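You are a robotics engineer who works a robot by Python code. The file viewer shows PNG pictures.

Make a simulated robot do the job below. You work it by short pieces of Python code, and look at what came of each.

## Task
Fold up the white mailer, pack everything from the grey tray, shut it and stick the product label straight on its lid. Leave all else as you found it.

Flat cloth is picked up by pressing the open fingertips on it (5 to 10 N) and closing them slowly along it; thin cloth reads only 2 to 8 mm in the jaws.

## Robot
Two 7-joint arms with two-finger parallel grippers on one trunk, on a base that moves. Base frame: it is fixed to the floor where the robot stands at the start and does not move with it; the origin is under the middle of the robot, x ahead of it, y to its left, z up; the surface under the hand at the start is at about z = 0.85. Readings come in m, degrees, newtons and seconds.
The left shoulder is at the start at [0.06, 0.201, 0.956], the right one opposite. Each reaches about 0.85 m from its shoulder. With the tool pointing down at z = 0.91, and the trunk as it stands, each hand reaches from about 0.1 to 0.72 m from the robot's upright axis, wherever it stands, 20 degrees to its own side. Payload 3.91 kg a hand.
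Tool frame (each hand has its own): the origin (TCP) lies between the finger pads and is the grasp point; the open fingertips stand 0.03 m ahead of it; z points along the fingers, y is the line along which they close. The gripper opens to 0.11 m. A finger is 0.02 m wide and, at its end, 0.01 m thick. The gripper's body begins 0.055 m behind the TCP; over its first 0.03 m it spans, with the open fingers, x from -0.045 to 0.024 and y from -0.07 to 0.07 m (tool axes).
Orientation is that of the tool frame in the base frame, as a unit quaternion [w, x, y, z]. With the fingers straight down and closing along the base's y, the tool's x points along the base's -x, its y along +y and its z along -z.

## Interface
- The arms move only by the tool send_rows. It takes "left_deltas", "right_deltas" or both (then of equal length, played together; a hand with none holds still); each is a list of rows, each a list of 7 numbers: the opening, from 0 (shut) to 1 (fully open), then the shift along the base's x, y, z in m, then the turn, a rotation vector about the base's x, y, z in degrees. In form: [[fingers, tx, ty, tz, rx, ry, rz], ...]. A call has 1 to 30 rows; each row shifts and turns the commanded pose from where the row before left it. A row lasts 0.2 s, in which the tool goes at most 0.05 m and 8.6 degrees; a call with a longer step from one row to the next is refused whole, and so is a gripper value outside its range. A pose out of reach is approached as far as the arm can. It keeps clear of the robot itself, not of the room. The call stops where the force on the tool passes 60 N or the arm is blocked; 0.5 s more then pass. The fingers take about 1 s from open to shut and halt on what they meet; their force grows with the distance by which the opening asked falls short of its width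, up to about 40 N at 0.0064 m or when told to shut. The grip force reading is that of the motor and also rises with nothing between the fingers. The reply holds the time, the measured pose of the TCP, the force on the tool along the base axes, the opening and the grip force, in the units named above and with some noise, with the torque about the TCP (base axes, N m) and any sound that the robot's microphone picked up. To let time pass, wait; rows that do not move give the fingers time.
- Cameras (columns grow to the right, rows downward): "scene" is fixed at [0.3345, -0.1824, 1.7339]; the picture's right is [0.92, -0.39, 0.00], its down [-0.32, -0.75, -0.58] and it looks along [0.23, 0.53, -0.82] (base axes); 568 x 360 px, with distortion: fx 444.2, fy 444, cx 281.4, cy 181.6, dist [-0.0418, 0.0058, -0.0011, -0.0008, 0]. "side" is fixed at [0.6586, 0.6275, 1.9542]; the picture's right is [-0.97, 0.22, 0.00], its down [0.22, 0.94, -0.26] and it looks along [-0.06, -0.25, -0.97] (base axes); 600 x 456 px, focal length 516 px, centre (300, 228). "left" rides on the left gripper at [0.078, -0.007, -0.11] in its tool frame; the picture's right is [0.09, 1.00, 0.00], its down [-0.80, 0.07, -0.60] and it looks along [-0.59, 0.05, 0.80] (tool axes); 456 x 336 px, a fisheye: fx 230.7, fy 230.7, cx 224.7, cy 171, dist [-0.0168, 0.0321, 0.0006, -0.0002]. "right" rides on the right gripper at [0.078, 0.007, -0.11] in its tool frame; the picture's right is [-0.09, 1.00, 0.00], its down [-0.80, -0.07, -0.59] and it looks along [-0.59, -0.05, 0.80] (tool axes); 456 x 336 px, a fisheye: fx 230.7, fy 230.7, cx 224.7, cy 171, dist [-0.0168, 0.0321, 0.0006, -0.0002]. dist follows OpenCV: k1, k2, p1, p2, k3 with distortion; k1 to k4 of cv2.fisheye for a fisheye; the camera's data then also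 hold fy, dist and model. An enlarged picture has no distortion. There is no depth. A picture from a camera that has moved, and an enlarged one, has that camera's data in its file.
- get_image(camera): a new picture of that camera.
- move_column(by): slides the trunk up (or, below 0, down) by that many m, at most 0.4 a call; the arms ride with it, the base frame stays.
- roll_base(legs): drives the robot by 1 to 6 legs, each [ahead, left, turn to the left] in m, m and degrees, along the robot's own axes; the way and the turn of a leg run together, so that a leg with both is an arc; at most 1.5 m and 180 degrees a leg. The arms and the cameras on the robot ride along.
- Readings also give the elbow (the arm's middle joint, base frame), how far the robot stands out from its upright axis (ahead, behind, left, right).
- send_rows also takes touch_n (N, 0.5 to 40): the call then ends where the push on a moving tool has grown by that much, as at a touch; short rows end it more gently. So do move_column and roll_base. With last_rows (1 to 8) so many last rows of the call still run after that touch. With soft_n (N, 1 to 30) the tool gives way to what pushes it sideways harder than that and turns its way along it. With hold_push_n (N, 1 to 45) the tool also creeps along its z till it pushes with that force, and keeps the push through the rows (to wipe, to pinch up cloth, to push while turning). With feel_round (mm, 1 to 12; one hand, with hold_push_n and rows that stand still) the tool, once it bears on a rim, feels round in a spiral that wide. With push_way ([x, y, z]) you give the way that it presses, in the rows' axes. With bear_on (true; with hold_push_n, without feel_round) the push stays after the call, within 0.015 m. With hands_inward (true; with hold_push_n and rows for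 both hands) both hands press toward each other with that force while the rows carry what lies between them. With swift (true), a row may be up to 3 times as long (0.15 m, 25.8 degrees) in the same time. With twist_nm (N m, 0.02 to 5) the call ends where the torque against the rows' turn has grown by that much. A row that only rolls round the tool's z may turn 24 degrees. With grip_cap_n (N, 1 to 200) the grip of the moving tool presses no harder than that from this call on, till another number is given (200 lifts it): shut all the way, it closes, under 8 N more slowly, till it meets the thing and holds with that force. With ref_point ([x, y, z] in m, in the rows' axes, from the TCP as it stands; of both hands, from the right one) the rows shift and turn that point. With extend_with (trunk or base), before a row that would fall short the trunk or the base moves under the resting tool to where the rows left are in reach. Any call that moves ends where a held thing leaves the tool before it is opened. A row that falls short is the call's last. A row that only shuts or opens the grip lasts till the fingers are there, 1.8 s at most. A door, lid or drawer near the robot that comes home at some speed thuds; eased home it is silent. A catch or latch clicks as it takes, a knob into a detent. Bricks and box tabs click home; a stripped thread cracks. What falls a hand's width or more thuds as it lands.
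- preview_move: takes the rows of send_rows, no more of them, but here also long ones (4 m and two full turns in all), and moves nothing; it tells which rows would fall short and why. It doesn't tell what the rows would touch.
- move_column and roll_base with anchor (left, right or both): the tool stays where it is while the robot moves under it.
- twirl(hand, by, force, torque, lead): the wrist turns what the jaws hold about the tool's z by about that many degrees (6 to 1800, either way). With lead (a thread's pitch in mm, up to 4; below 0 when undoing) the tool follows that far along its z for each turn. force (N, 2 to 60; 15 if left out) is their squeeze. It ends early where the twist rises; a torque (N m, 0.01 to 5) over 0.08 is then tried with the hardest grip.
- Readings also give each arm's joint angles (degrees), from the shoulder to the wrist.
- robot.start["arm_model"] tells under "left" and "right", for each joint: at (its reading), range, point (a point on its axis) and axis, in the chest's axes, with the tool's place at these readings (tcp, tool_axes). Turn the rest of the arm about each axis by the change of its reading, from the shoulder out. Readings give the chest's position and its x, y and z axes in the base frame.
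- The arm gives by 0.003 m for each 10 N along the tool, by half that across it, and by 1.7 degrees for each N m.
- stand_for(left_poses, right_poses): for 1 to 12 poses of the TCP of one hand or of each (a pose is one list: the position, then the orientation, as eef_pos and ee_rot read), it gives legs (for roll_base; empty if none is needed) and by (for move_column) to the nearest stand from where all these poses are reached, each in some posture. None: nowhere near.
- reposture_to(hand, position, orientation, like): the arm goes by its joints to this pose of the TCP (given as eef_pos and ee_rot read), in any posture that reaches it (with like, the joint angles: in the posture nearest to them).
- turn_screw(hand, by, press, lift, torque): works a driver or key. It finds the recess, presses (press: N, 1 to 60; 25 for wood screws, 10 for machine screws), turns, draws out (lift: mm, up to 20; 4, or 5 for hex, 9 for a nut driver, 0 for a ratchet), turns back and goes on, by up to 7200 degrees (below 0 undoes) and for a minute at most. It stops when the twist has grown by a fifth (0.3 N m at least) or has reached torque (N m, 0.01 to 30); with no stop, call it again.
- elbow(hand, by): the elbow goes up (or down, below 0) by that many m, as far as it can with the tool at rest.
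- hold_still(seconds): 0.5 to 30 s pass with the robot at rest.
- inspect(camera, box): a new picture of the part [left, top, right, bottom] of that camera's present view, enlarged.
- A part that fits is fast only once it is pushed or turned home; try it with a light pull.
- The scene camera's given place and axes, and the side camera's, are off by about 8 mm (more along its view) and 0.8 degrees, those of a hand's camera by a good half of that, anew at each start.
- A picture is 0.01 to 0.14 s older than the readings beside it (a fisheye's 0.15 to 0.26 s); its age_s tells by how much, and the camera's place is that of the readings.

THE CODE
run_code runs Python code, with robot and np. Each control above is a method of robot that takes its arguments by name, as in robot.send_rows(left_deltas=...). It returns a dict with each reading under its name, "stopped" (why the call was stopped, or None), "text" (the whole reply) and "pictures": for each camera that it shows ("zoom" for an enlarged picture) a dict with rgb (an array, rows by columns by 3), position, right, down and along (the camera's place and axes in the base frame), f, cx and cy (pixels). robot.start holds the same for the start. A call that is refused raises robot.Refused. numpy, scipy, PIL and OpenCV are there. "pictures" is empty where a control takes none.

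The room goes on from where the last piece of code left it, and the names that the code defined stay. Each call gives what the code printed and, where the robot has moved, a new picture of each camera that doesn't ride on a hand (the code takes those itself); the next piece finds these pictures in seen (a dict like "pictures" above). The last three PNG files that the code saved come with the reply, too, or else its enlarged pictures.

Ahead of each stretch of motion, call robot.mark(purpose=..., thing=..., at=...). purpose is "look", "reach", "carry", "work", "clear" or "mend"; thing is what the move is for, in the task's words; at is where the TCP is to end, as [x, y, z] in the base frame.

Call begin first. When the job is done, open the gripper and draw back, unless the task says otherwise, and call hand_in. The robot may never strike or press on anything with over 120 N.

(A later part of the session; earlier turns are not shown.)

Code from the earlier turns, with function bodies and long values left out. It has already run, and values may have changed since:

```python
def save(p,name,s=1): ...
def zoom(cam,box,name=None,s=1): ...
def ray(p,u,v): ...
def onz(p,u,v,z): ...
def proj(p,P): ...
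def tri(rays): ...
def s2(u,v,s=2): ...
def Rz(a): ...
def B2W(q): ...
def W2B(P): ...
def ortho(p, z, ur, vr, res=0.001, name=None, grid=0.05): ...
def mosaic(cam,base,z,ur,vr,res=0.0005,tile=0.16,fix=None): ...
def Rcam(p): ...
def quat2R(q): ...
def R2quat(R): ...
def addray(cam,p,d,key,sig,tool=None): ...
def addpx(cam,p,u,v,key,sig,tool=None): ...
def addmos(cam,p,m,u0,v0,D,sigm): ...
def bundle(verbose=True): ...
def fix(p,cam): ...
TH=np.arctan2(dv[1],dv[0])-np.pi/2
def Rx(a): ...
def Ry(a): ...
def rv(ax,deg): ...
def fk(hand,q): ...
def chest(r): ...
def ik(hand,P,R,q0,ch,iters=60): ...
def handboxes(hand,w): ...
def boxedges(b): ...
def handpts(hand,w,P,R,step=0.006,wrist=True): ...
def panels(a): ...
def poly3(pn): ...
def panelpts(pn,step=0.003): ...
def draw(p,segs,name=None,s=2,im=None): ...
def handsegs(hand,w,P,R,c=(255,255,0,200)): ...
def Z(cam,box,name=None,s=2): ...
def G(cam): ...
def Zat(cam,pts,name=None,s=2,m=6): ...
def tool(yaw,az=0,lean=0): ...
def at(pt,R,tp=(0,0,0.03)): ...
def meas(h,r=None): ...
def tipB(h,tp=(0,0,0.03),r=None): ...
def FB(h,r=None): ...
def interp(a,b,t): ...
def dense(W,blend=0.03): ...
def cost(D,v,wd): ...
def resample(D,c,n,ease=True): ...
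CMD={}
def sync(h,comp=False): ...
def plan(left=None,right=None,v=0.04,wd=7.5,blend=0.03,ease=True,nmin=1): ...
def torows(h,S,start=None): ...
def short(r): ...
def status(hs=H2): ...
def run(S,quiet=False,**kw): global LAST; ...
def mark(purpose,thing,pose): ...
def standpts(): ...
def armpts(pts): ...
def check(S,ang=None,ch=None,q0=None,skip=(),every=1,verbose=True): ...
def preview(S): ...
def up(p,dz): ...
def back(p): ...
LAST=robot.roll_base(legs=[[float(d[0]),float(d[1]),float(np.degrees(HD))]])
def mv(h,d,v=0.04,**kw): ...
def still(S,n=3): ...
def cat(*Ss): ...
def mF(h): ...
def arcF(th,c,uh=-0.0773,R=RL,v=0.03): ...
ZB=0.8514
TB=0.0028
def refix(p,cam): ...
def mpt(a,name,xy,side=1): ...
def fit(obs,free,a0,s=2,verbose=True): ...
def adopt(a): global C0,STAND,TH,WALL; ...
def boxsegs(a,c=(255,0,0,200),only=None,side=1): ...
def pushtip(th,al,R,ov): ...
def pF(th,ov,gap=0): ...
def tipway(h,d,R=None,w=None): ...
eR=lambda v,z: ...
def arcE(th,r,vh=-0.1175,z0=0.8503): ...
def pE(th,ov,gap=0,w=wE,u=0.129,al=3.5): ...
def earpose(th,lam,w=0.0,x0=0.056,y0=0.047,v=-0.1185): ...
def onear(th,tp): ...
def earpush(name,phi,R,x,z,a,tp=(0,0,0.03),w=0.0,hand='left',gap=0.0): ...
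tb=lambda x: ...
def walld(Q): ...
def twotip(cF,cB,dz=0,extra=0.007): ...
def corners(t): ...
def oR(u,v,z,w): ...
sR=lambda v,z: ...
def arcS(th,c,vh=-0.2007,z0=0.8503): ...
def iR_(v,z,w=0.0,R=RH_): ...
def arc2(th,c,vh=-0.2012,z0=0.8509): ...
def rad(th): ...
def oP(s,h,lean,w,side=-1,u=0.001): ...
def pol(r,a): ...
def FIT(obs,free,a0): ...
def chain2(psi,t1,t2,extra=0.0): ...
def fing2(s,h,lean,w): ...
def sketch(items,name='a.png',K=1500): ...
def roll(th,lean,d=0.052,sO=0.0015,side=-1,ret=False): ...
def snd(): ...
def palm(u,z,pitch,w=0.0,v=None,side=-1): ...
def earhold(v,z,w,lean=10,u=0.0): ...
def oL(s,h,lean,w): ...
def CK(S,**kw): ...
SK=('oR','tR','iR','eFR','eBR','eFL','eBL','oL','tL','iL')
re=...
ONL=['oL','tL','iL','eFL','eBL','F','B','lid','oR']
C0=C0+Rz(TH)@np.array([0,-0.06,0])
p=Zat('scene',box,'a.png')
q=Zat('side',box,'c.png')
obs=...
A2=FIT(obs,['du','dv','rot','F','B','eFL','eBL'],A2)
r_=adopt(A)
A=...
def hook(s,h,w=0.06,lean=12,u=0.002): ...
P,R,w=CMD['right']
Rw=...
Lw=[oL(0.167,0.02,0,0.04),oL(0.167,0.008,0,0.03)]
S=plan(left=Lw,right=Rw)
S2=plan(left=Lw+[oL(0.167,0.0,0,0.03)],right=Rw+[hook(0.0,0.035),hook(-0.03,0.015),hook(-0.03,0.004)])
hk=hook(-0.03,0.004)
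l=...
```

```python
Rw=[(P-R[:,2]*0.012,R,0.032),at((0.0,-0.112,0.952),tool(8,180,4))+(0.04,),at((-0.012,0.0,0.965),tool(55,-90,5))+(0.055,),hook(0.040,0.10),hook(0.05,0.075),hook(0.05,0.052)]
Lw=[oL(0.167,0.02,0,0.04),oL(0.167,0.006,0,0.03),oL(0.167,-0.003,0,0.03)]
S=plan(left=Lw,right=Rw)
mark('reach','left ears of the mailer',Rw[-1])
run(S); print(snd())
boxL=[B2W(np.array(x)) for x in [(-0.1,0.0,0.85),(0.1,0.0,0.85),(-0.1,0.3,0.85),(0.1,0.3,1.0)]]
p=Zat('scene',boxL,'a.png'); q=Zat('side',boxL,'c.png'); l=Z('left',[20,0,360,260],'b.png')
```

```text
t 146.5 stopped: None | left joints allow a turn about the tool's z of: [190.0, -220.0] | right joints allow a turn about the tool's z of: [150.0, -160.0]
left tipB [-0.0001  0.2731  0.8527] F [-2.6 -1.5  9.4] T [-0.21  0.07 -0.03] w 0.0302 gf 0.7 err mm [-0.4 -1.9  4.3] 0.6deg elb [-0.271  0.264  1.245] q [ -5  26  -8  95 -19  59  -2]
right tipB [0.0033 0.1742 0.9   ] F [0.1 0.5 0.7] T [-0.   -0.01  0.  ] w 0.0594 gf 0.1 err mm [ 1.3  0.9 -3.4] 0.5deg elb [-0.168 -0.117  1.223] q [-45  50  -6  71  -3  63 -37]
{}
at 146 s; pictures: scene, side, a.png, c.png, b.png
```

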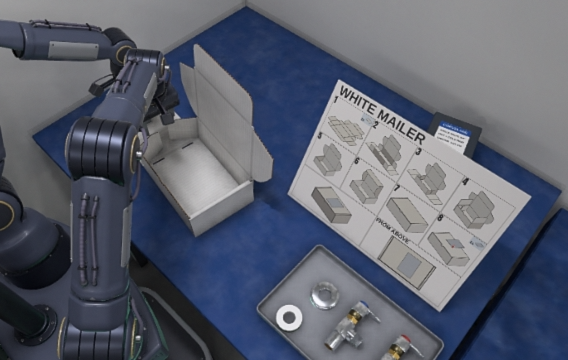

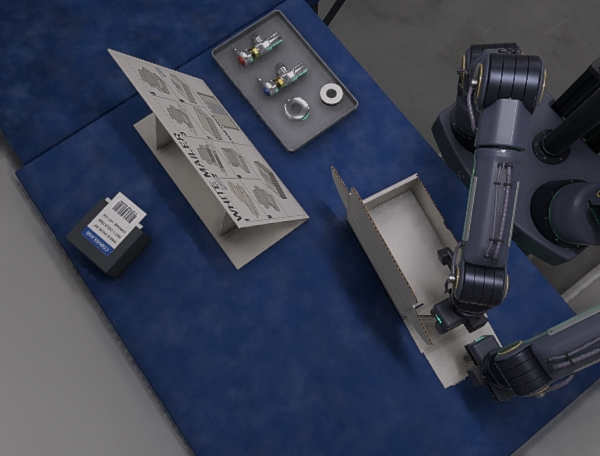

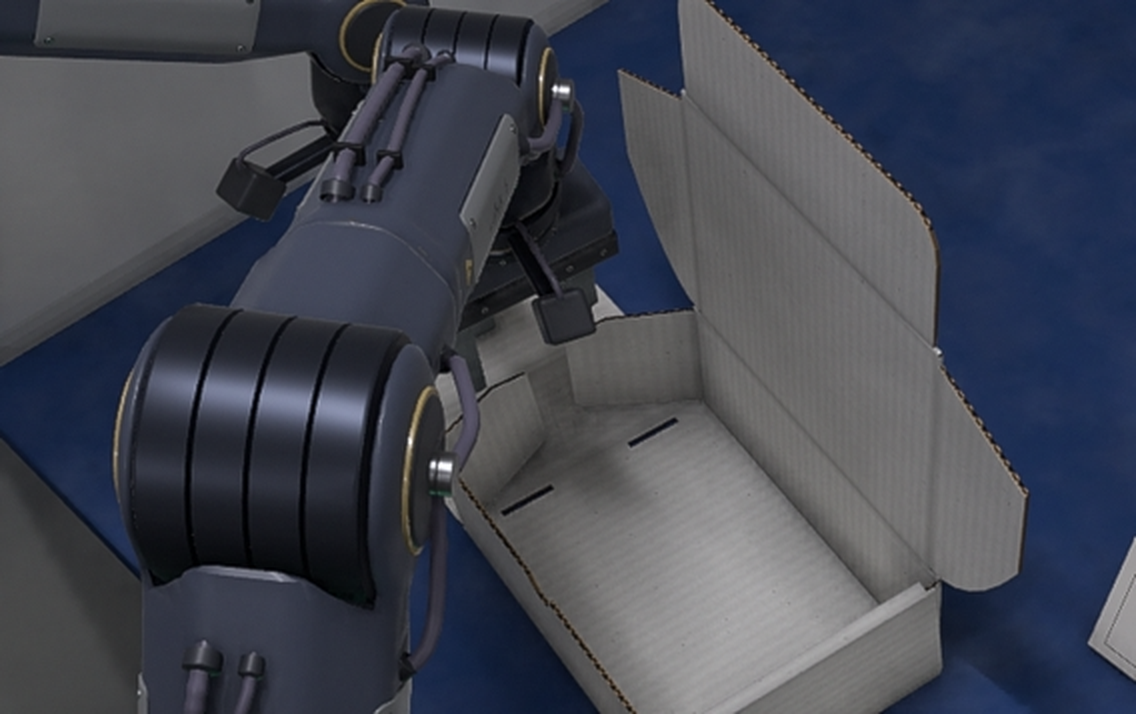

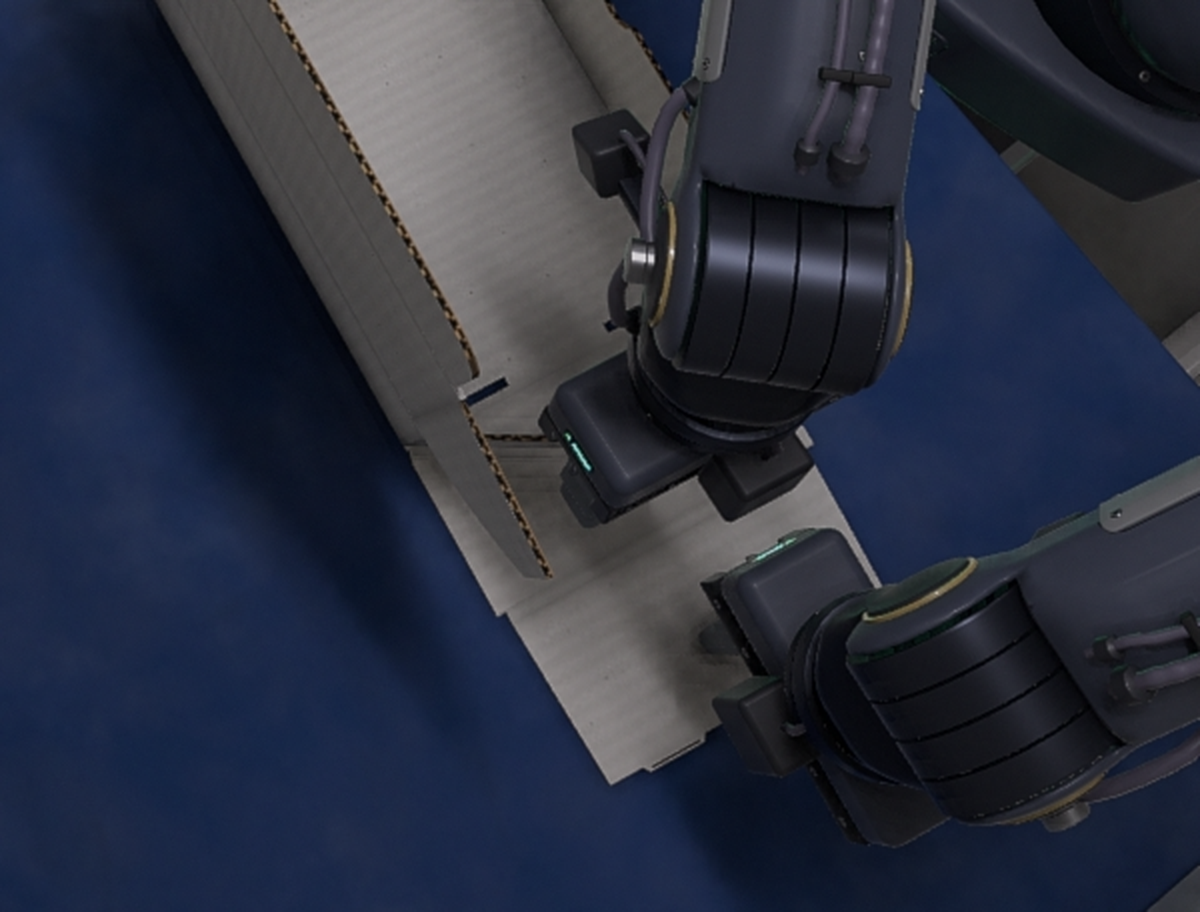

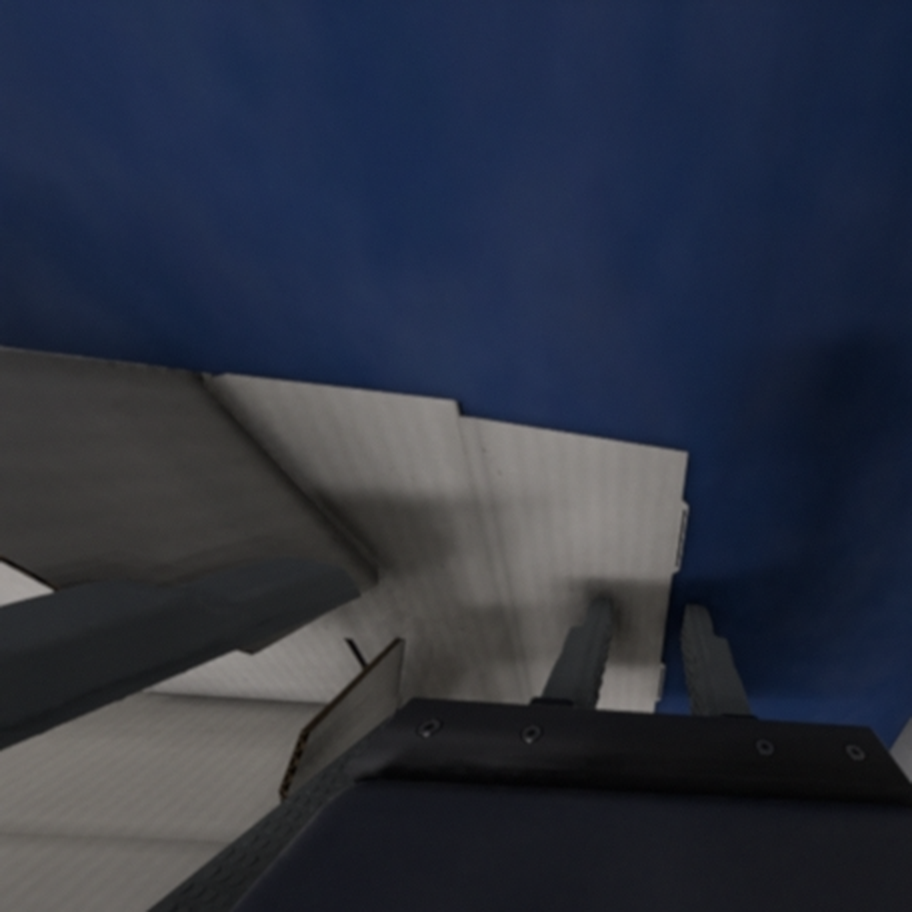

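```python
sync('right')
Rw=[hook(0.032,0.032),hook(0.0,0.018,0.062,13.5),hook(-0.029,0.011,0.064,15),hook(-0.03,0.006,0.064,15)]
S=plan(right=Rw,v=0.016,blend=0.008)
mark('work','left ears of the mailer',hook(-0.03,0.004,0.064,15))
run(S); print(snd())
run({'right':[CMD['right']]*6},hold_push_n=30,bear_on=True,push_way=[0,0,-1])
status(('left',))
p=Zat('scene',boxL,'a.png'); q=Zat('side',boxL,'c.png'); l=Z('left',[20,0,360,260],'b.png')
A.update(eFL=145,eBL=145)
draw(q,boxsegs(A,only=ONL),'c.png'); draw(l,boxsegs(A,only=ONL),'b.png')
```

```text
t 148.2 stopped: None | right joints allow a turn about the tool's z of: [260.0, -160.0]
right tipB [-0.0001  0.0916  0.8571] F [-0.3  0.9  0.9] T [-0.02 -0.   -0.01] w 0.0633 gf 0.0 err mm [-2.3 -1.5 -0.3] 0.4deg elb [-0.168 -0.181  1.243] q [-38  41  -5  92  -3  48 -45]
{}
t 149.6 stopped: None | right joints allow a turn about the tool's z of: [260.0, -160.0]
right tipB [0.0006 0.0935 0.8549] F [-1.8 -3.2 28.3] T [-0.14  0.27  0.07] w 0.0634 gf 0.1 err mm [-0.3 -1.6  8.3] 0.0deg elb [-0.164 -0.179  1.24 ] q [-37  41  -5  92  -3  48 -45]
left tipB [-0.0001  0.2731  0.8526] F [ 1.9 -0.5  9.2] T [-0.19 -0.05  0.02] w 0.0297 gf 0.2 err mm [-0.4 -2.   4.2] 0.6deg elb [-0.272  0.263  1.245] q [ -5  26  -8  95 -19  59  -2]
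at 150 s; pictures: scene, side, a.png, c.png, b.png
```

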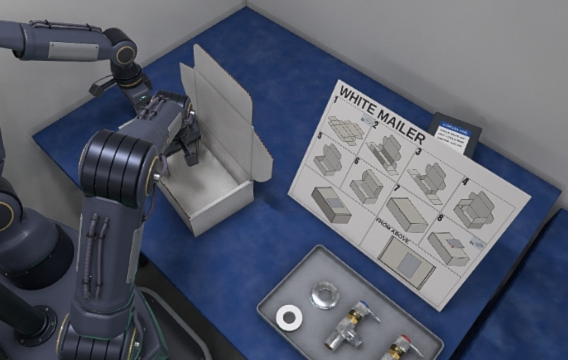

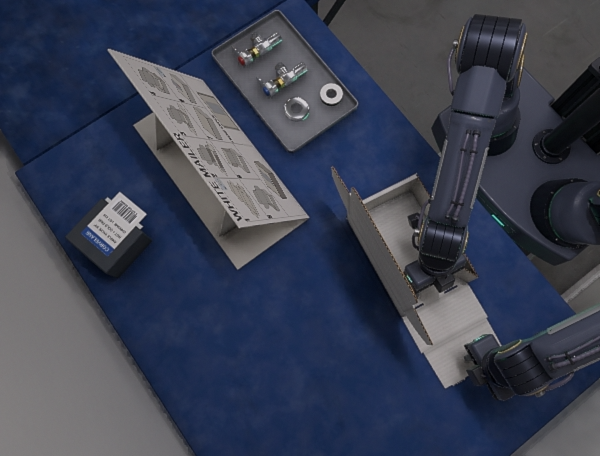

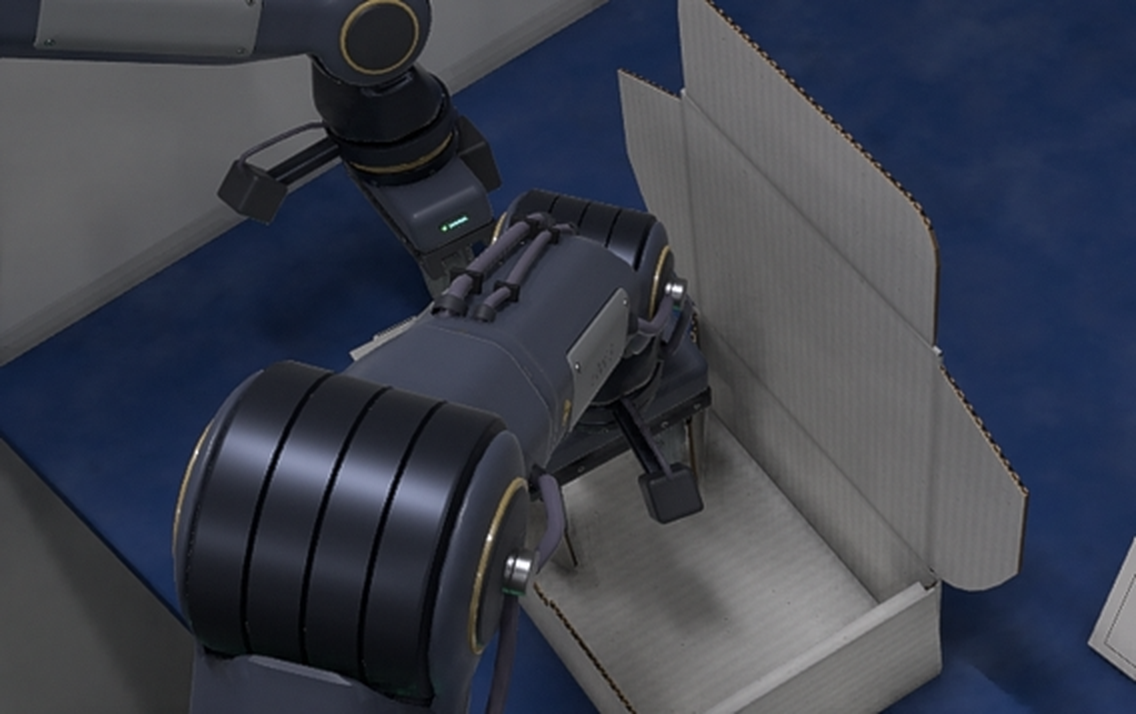

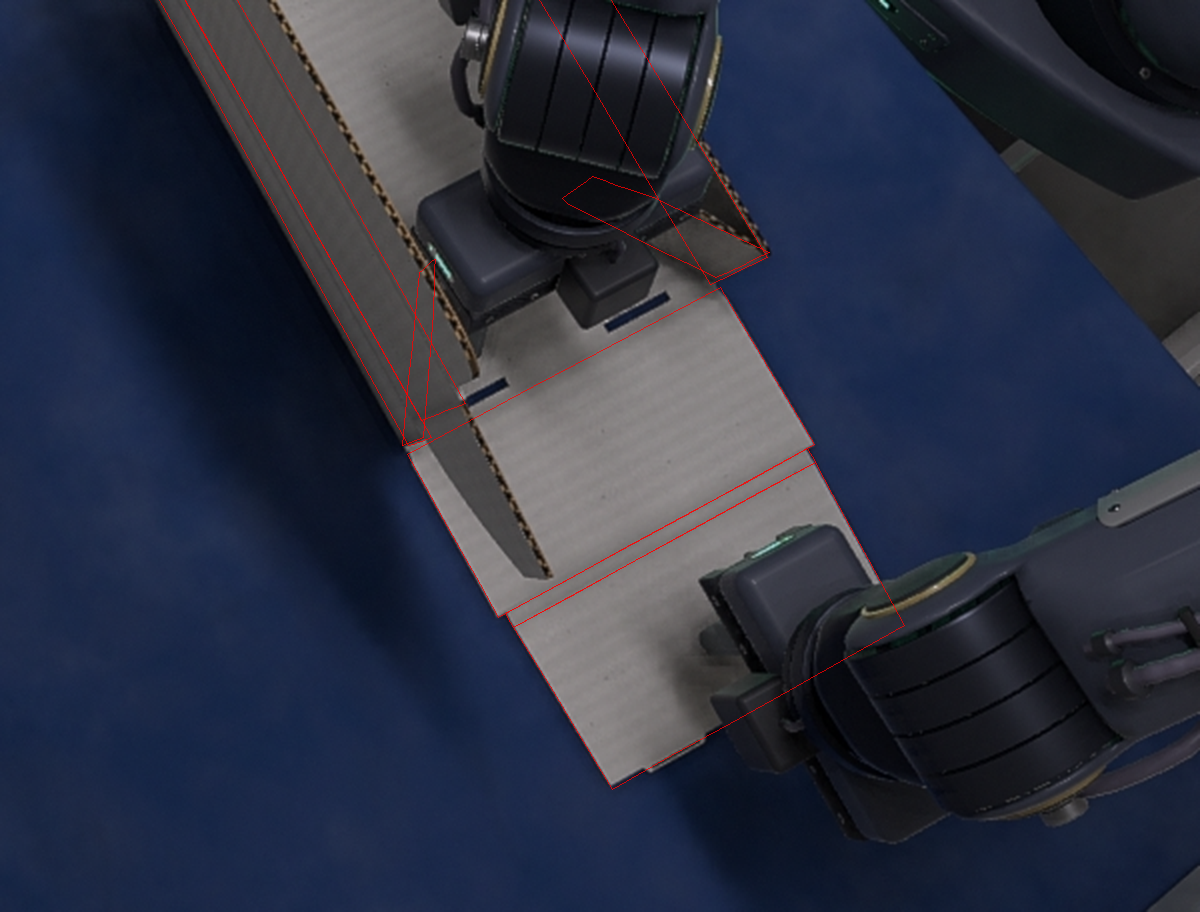

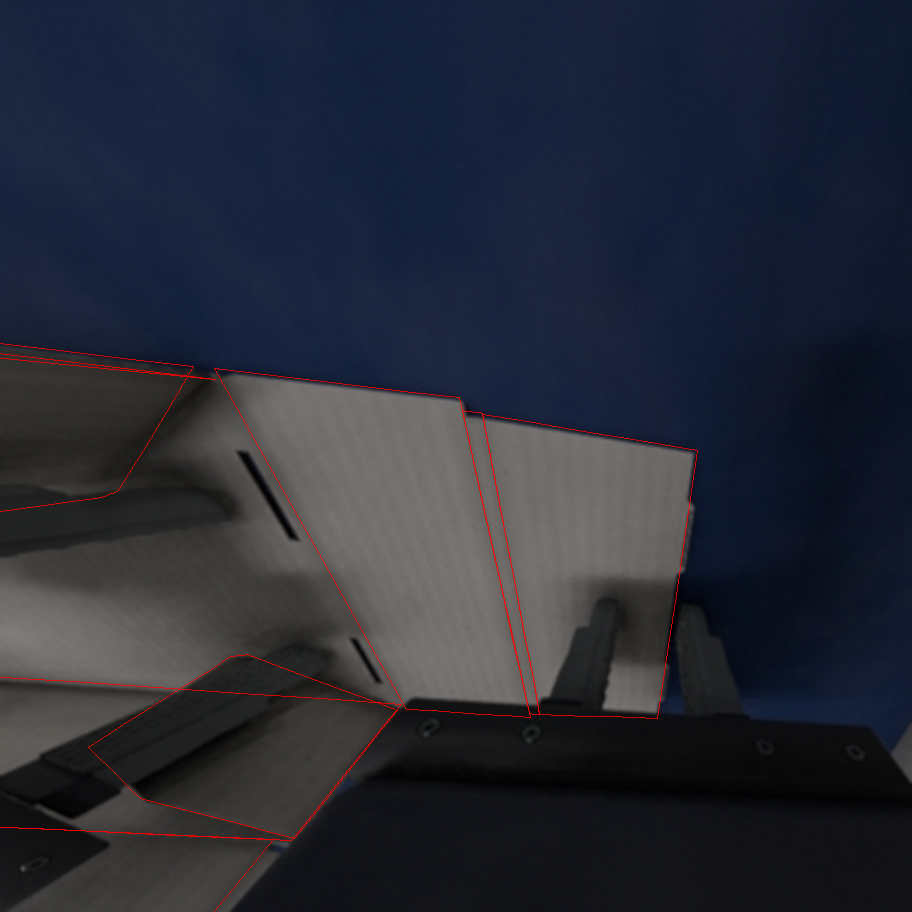

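```python
def sL(s,z,w=0.085): return oL(s,z-ZB,3.5,w)
rows=[oL(0.168,0.003,0.7,0.045),oL(0.169,0.006,1.5,0.058),oL(0.170,0.006,2.3,0.071),oL(0.170,0.005,3,0.085),oL(0.169,0.003,3.5,0.085),sL(0.168,0.8510),sL(0.167,0.8475),sL(0.1635,0.8478),sL(0.160,0.8482),sL(0.157,0.8488),sL(0.157,0.8488)]
rows=[(a[0],a[1],rows[min(i+1,len(rows)-1)][2]) for i,a in enumerate(rows)]
mark('reach','left inner wall of the mailer',rows[-1])
run({'left':rows})
TPl=(0,0.0425,0.03)
def radL(th):
    F=FB('left'); t=np.radians(th)
    return round(F[1]*np.cos(t)+F[2]*np.sin(t),1), round(-F[1]*np.sin(t)+F[2]*np.cos(t),1)
print(tipB('left',TPl),radL(0)); status(('right',))
```

```text
t 151.9 stopped: None | left joints allow a turn about the tool's z of: [190.0, -230.0]
left tipB [-0.0002  0.2408  0.8531] F [1.6 7.9 1.6] T [ 0.26 -0.06 -0.06] w 0.0866 gf 3.4 err mm [-0.3  2.6  1.8] 0.8deg elb [-0.271  0.256  1.249] q [ -7  26  -7  96 -17  59   0]
[-0.0003  0.2833  0.8512] (np.float64(7.9), np.float64(1.6))
right tipB [0.0006 0.0935 0.8548] F [-2.4 -4.3 30. ] T [-0.18  0.31  0.01] w 0.0634 gf 0.0 err mm [-0.3 -1.5  8.2] 0.3deg elb [-0.164 -0.181  1.241] q [-37  41  -5  92  -3  48 -45]
at 152 s; pictures: scene, side
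```

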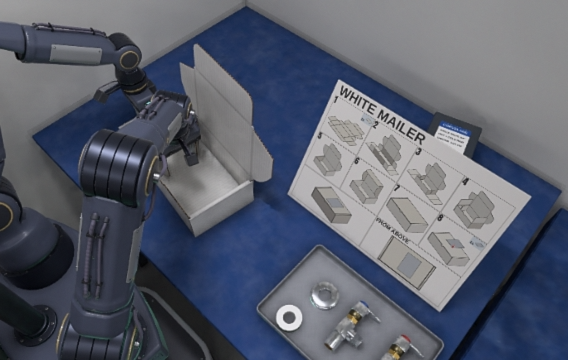

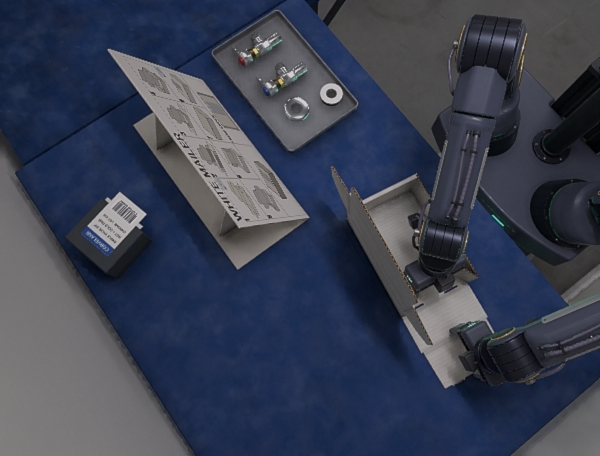

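```python
def arcL(th,c):
    t=np.radians(th); t1=np.radians(min(th/2,20))
    return sL(0.078+0.0066*np.cos(t1)+(0.0764-c)*np.cos(t),0.8509+0.0066*np.sin(t1)+(0.0764-c)*np.sin(t))
mark('work','left inner wall of the mailer',arcL(58,0.008))
c=0.0054; th=0
for th2,n in ((18,4),(38,4),(58,4)):
    c2=c+(0.0 if th2<20 else 0.001 if th2<40 else 0.002)
    rows=[arcL(th+(th2-th)*(i+1)/n,c+(c2-c)*(i+1)/n) for i in range(n)]
    run({'left':rows},quiet=True)
    th=th2; c=c2
    Fr,Fp=radL(th); t=tipB('left',TPl)
    print(th,'c',round(c*1000,1),'Fr,Fp',Fr,Fp,'tip',t,'r',round(np.hypot(t[1]-0.2012,t[2]-0.8509),4),LAST['stopped'])
    if Fr<2.0 or LAST['stopped']: break
    c+=np.clip((9.5-Fr)*0.0004,-0.0012,0.0015)
status()
p=Zat('scene',boxL,'a.png'); q=Zat('side',boxL,'c.png'); l=Z('left',[60,0,400,260],'b.png')
```

```text
t 153.1 stopped: None | left joints allow a turn about the tool's z of: [190.0, -230.0]
18 c 5.4 Fr,Fp 11.7 -0.7 tip [-0.0018  0.2795  0.8762] r 0.0823 None
t 155.1 stopped: None | left joints allow a turn about the tool's z of: [190.0, -230.0]
38 c 5.5 Fr,Fp -0.2 -1.0 tip [-0.      0.2626  0.8979] r 0.0773 None
left tipB [-0.      0.2201  0.9003] F [-0.1  0.4 -0.9] T [-0.02 -0.    0.04] w 0.0854 gf 0.0 err mm [-0.1 -0.9  1.1] 0.3deg elb [-0.284  0.252  1.256] q [-10  23  -5  93 -16  67   2]
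right tipB [0.0007 0.0934 0.8548] F [-3.1 -2.3 29.3] T [-0.21  0.29  0.05] w 0.0634 gf 0.1 err mm [-0.2 -1.6  8.2] 0.1deg elb [-0.163 -0.181  1.238] q [-37  41  -5  92  -3  48 -45]
at 155 s; pictures: scene, side, a.png, c.png, b.png
```

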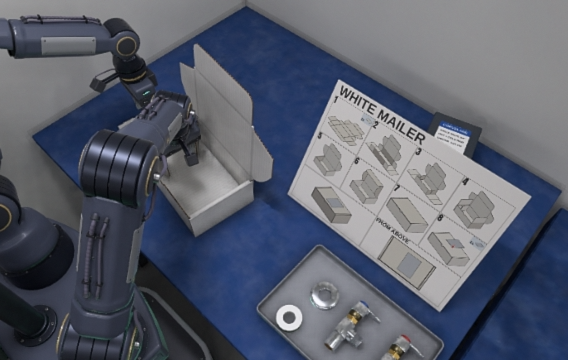

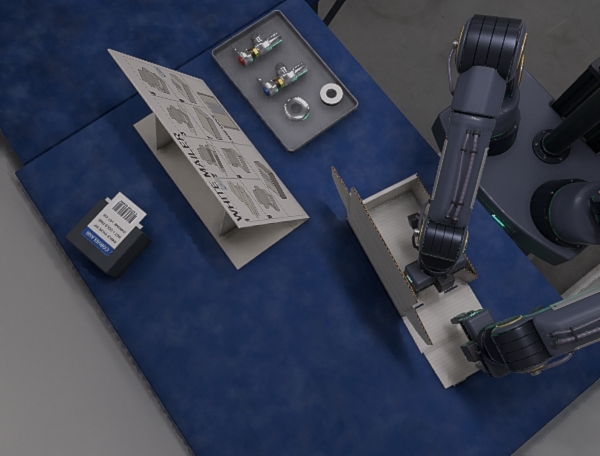

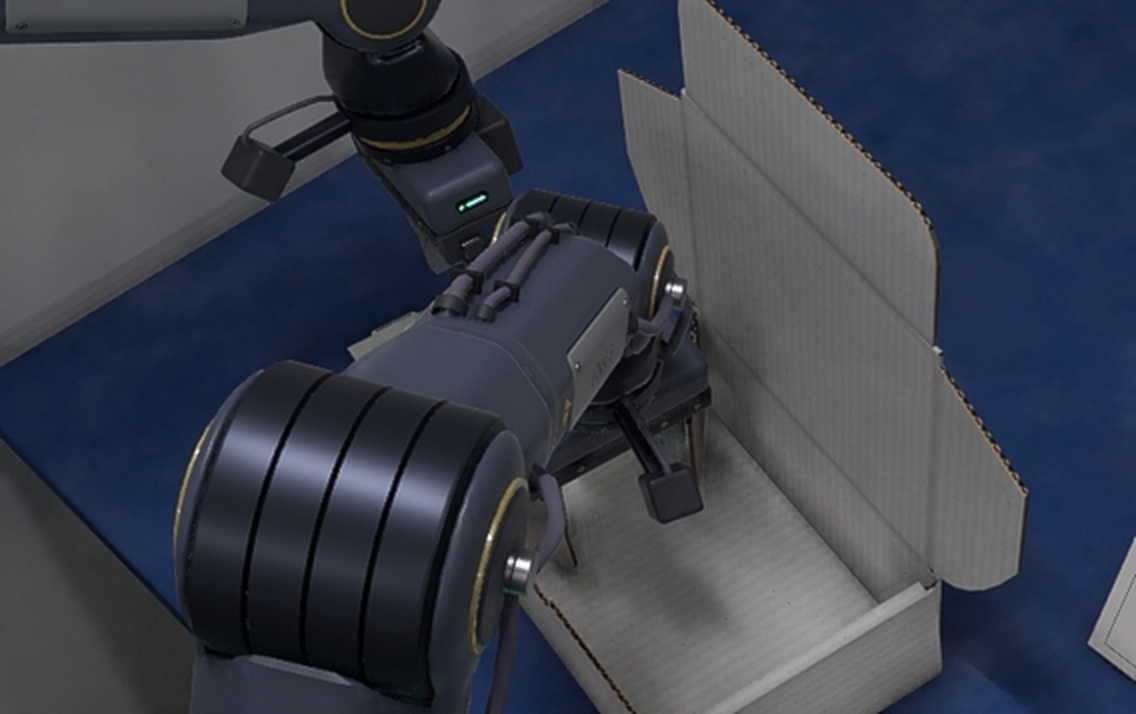

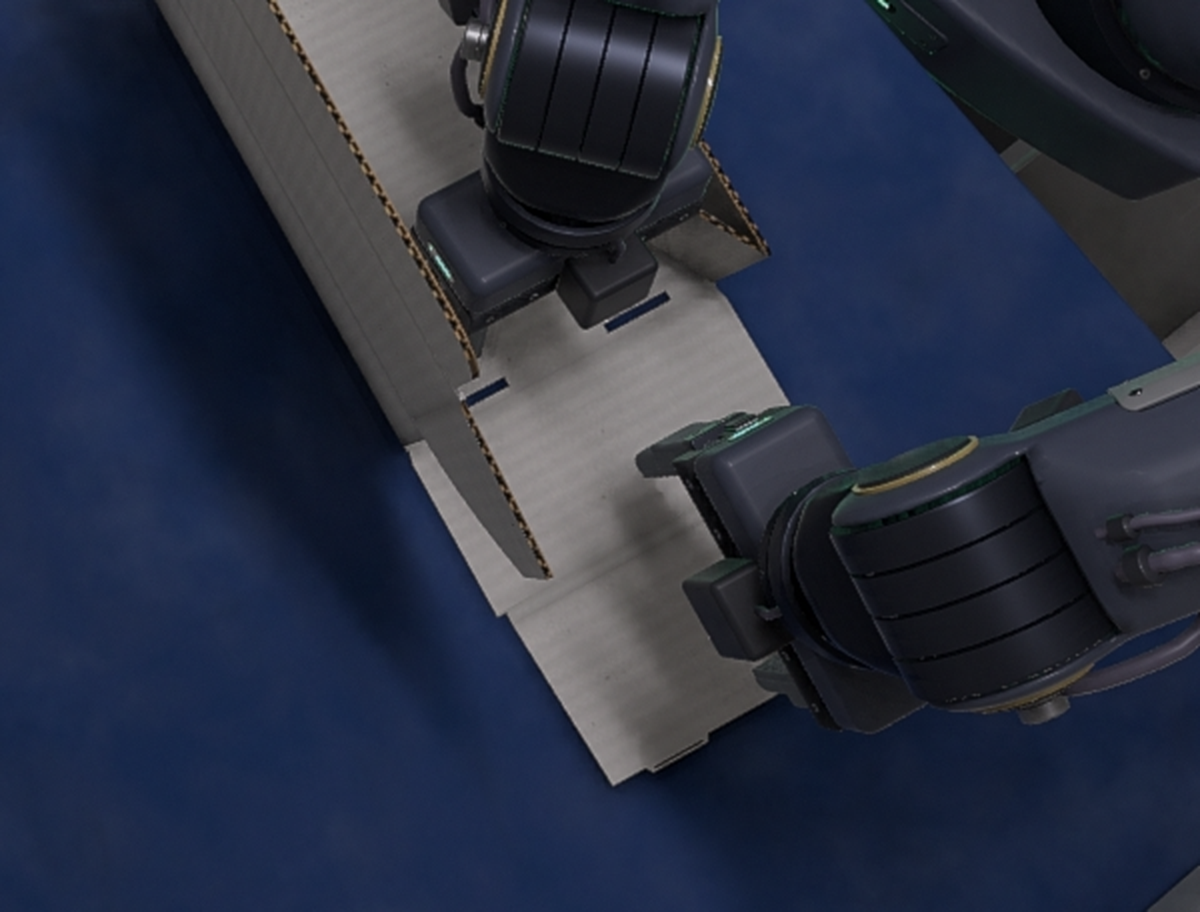

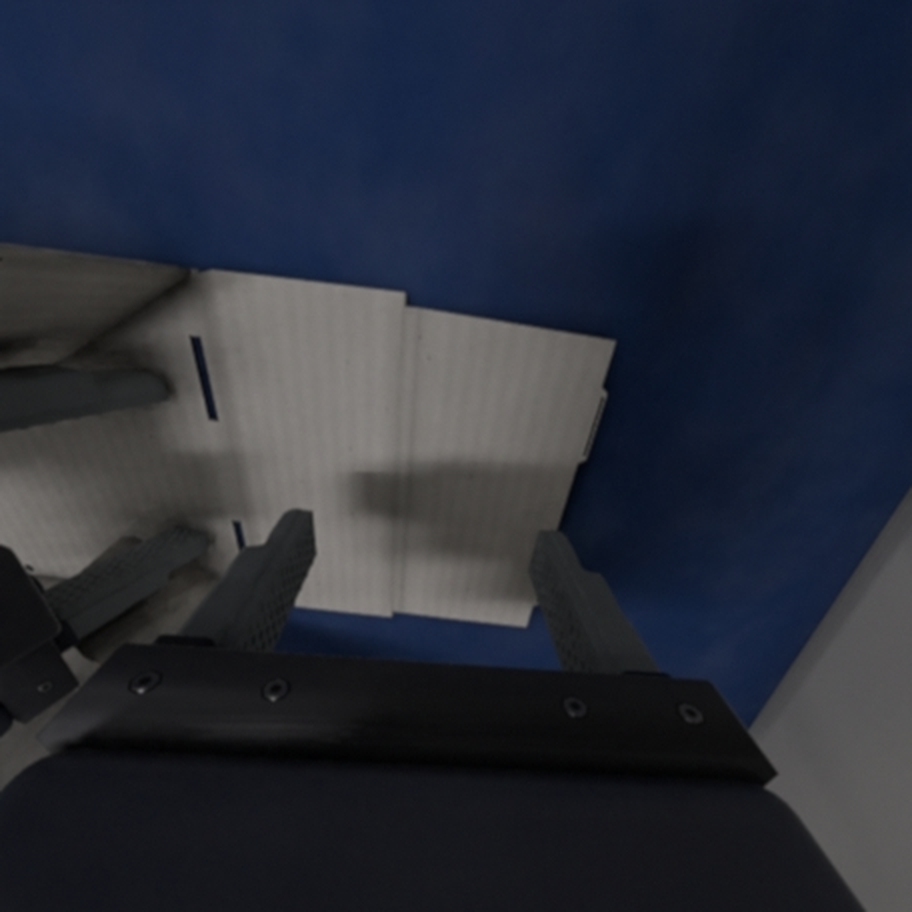

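```python
mark('mend','left inner wall of the mailer',arcL(58,0.011))
S=plan(left=[sL(0.166,0.882),sL(0.169,0.862),sL(0.1685,0.853)],v=0.022,blend=0.008)
rows=S['left']+[sL(0.168,0.8465),sL(0.164,0.8468),sL(0.160,0.847),sL(0.1565,0.8474),sL(0.1555,0.8478)]
run({'left':rows},quiet=True); print(tipB('left',TPl),radL(0))
def arcL2(th,c,lean):
    t=np.radians(th); t1=np.radians(min(th/2,20))
    return oL(0.078+0.0066*np.cos(t1)+(0.0764-c)*np.cos(t),0.8505-ZB+0.0066*np.sin(t1)+(0.0764-c)*np.sin(t),lean,0.085)
if 7<radL(0)[0]<20:
    ths=[3,8,14,20,26,32,38,44,50,56]
    rows=[arcL2(t,np.interp(t,[0,20,40,58],[0.0056,0.0066,0.0086,0.011]),np.interp(t,[0,6,30,58],[3.5,3.5,14,18])) for t in ths]
    run({'left':rows}); t=tipB('left',TPl); print(t,radL(56),np.hypot(t[1]-0.2012,t[2]-0.8509))
p=Zat('scene',boxL,'a.png'); q=Zat('side',boxL,'c.png'); l=Z('left',[60,0,400,260],'b.png')
```

```text
t 157.1 stopped: None | left joints allow a turn about the tool's z of: [190.0, -230.0]
[-0.0008  0.2827  0.8501] (np.float64(7.3), np.float64(1.5))
t 159.5 stopped: None | left joints allow a turn about the tool's z of: [210.0, -230.0]
left tipB [-0.0008  0.2037  0.9227] F [1.1 2.2 0.9] T [ 0.07  0.03 -0.02] w 0.0858 gf 1.4 err mm [-0.9 -0.1  2.6] 0.4deg elb [-0.295  0.267  1.252] q [-3 22 -1 90 -2 71 -7]
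[-0.001   0.2442  0.91  ] (np.float64(2.0), np.float64(-1.3)) 0.07309017910557741
at 160 s; pictures: scene, side, a.png, c.png, b.png
```

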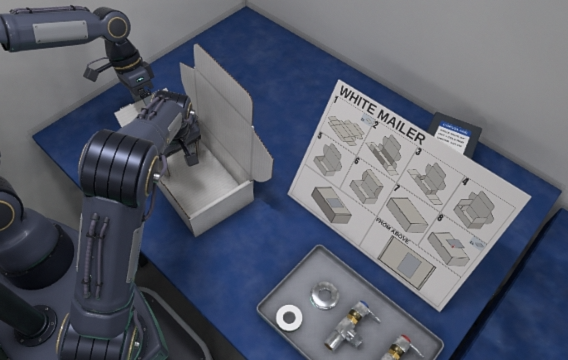

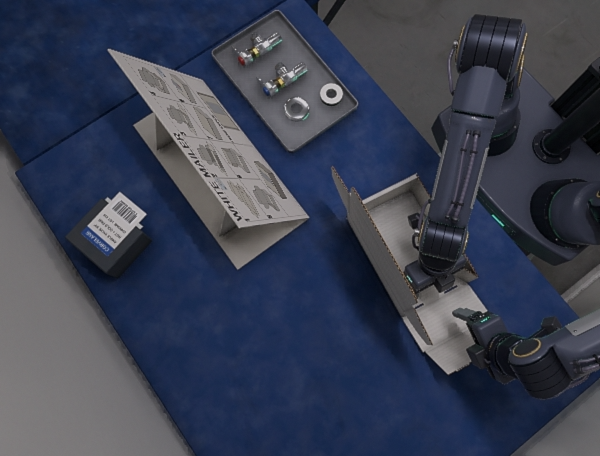

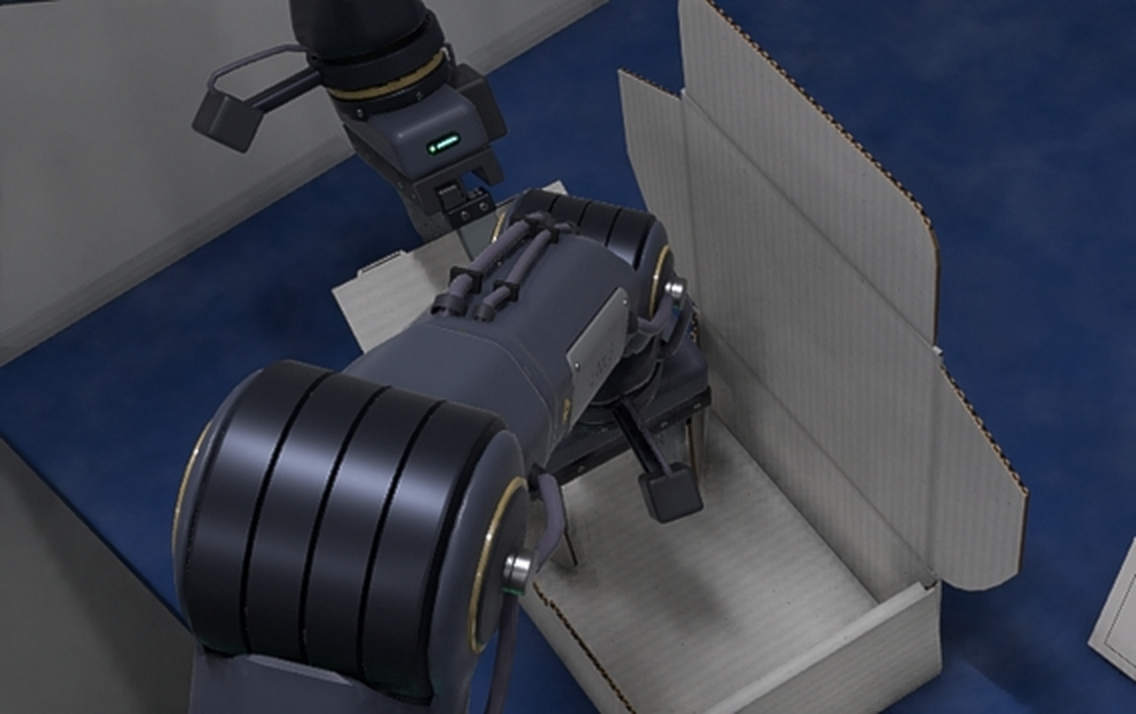

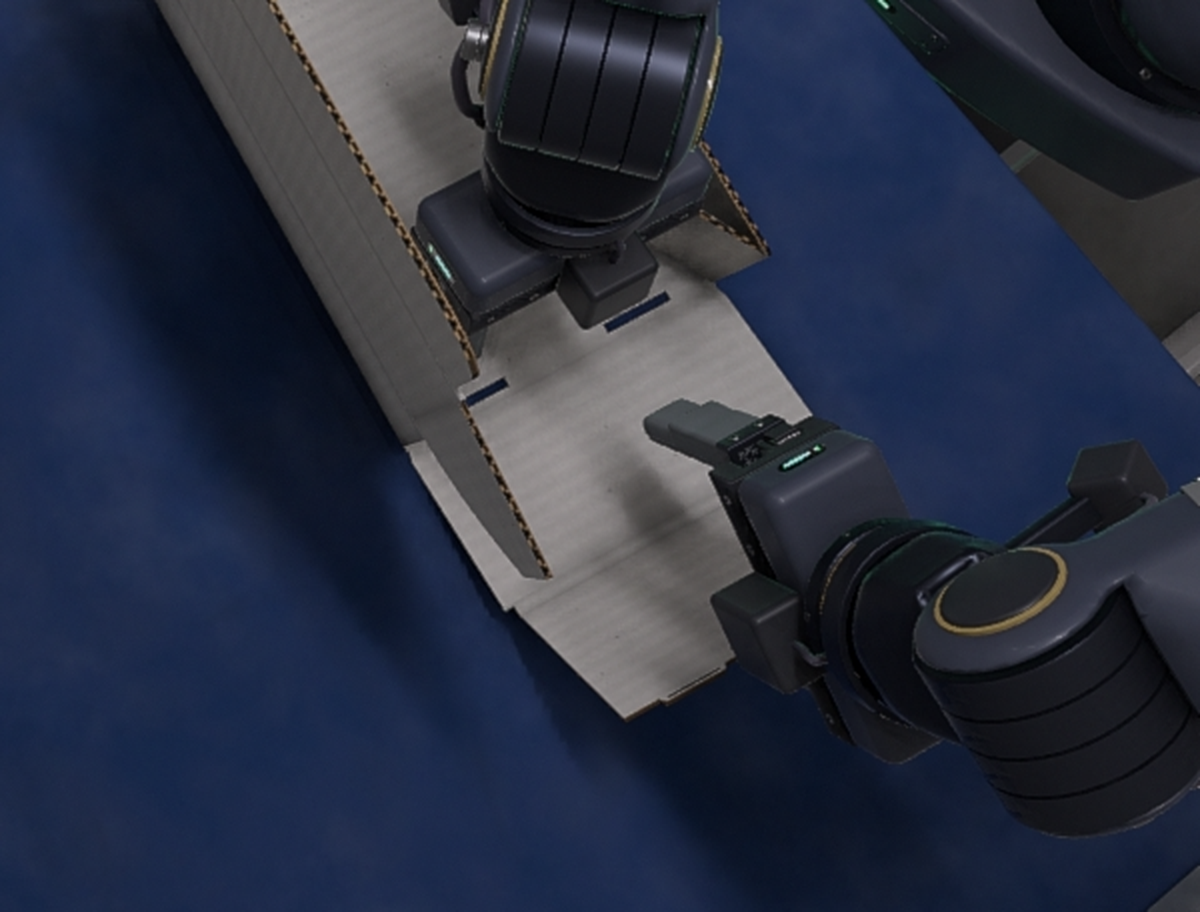

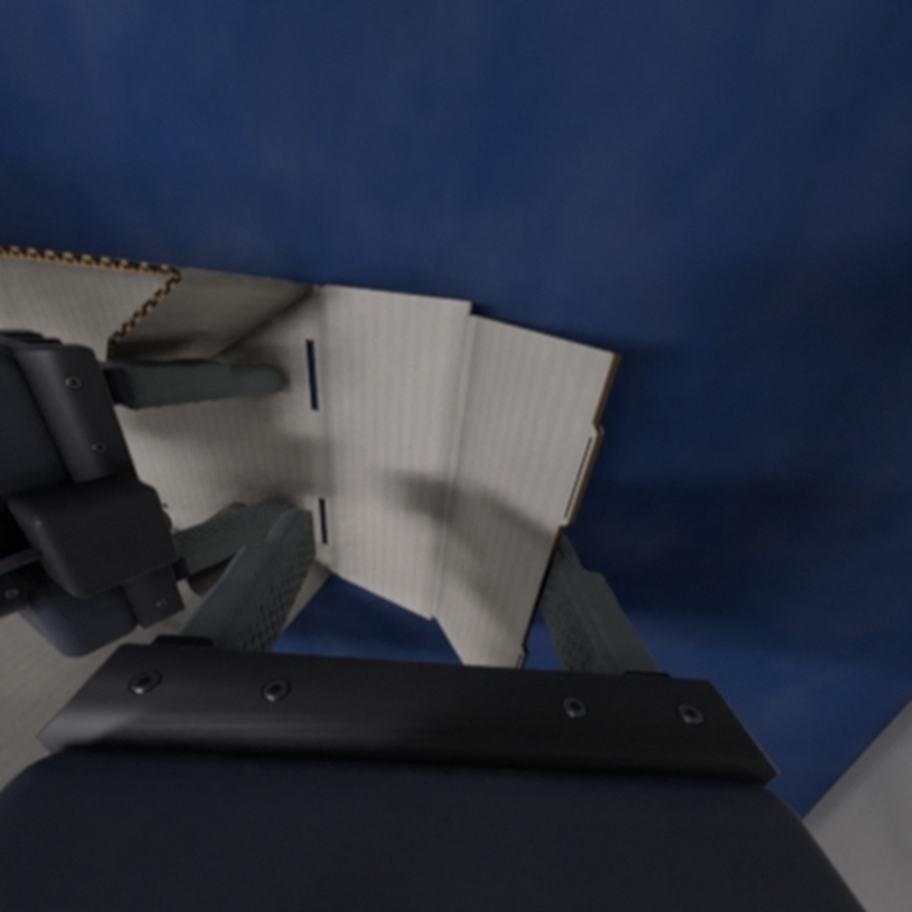

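```python
A2=dict(A); A2.update(oL=8,tL=22,iL=25)
obs=[(q,(625,719),'iL',(0.0764,-0.0733)),(q,(505,610),'oL',(0.078,-0.0803)),(p,(332,290),'iL',(0.0764,0.0733)),(p,(559,180),'iL',(0.0764,-0.0733)),(l,(616,354),'iL',(0.0764,0.0733)),(l,(471,302),'oL',(0.078,0.0803))]
A2=FIT(obs,['oL','iL'],A2); A=A2
print(mpt(A,'iL',(0.0764,0))-np.array([0,0.1232,ZB]))
def tipOn(psi,phi,d):
    e=lambda a:np.array([np.cos(np.radians(a)),np.sin(np.radians(a))])
    return 0.078*e(psi)+0.0066*e(psi+phi*0.4)+d*e(psi+phi)+0.0015*e(psi+phi-90)
st=[(A['oL'],A['tL']+A['iL'],0.062,18,0.085),(12,56,0.05,24,0.05),(18,68,0.05,30,0.042),(30,78,0.05,36,0.04),(41,86,0.05,42,0.04),(34,100,0.05,42,0.04),(22,113,0.05,40,0.04)]
items=[]
for psi,phi,d,ln,w in st:
    t=tipOn(psi,phi,d); items.append(((psi,phi*0.4,phi*0.6),(t[0],t[1],ln,w)))
    tx=CK({'left':[oL(t[0],t[1],ln,w)]},ang=A,skip=SK)
    print(psi,phi,t.round(4),'edge',chain2(psi,phi*.4,phi*.6,0.003)[-1].round(4),re.findall(r"'(left wall|hand-hand|arm-arm|left dL)': \(([-0-9.]+)",tx))
sketch(items,'b.png')
```

```text
{'oL': 14.14, 'iL': 16.46} res mm [0.4 0.4 0.8 0.4 1.2 1.4]
[0.     0.1263 0.0845]
14.143678755343615 38.4600329404588 [0.1202 0.0707] edge [0.1296 0.0854] [('left wall', '0.0857'), ('hand-hand', '0.0443'), ('arm-arm', '0.1463')]
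12 56 [0.1019 0.0657] edge [0.1115 0.0936] [('left wall', '0.0778'), ('hand-hand', '0.0628'), ('arm-arm', '0.1626')]
18 68 [0.0838 0.0786] edge [0.0844 0.108 ] [('left wall', '0.0736'), ('hand-hand', '0.0519'), ('arm-arm', '0.1714')]
30 78 [0.0567 0.0928] edge [0.0462 0.1203] [('left wall', '0.0723'), ('hand-hand', '0.0299'), ('arm-arm', '0.1676')]
41 86 [0.0316 0.0984] edge [0.0127 0.121 ] [('left wall', '0.0702'), ('hand-hand', '0.0117'), ('arm-arm', '0.161')]
34 100 [0.0328 0.087 ] edge [0.0113 0.1071] [('left wall', '0.0689'), ('hand-hand', '0.0099'), ('arm-arm', '0.1597')]
22 113 [0.0406 0.0717] edge [0.0187 0.0914] [('left wall', '0.0685'), ('hand-hand', '0.0175'), ('arm-arm', '0.159')]
at 160 s; pictures: b.png
```

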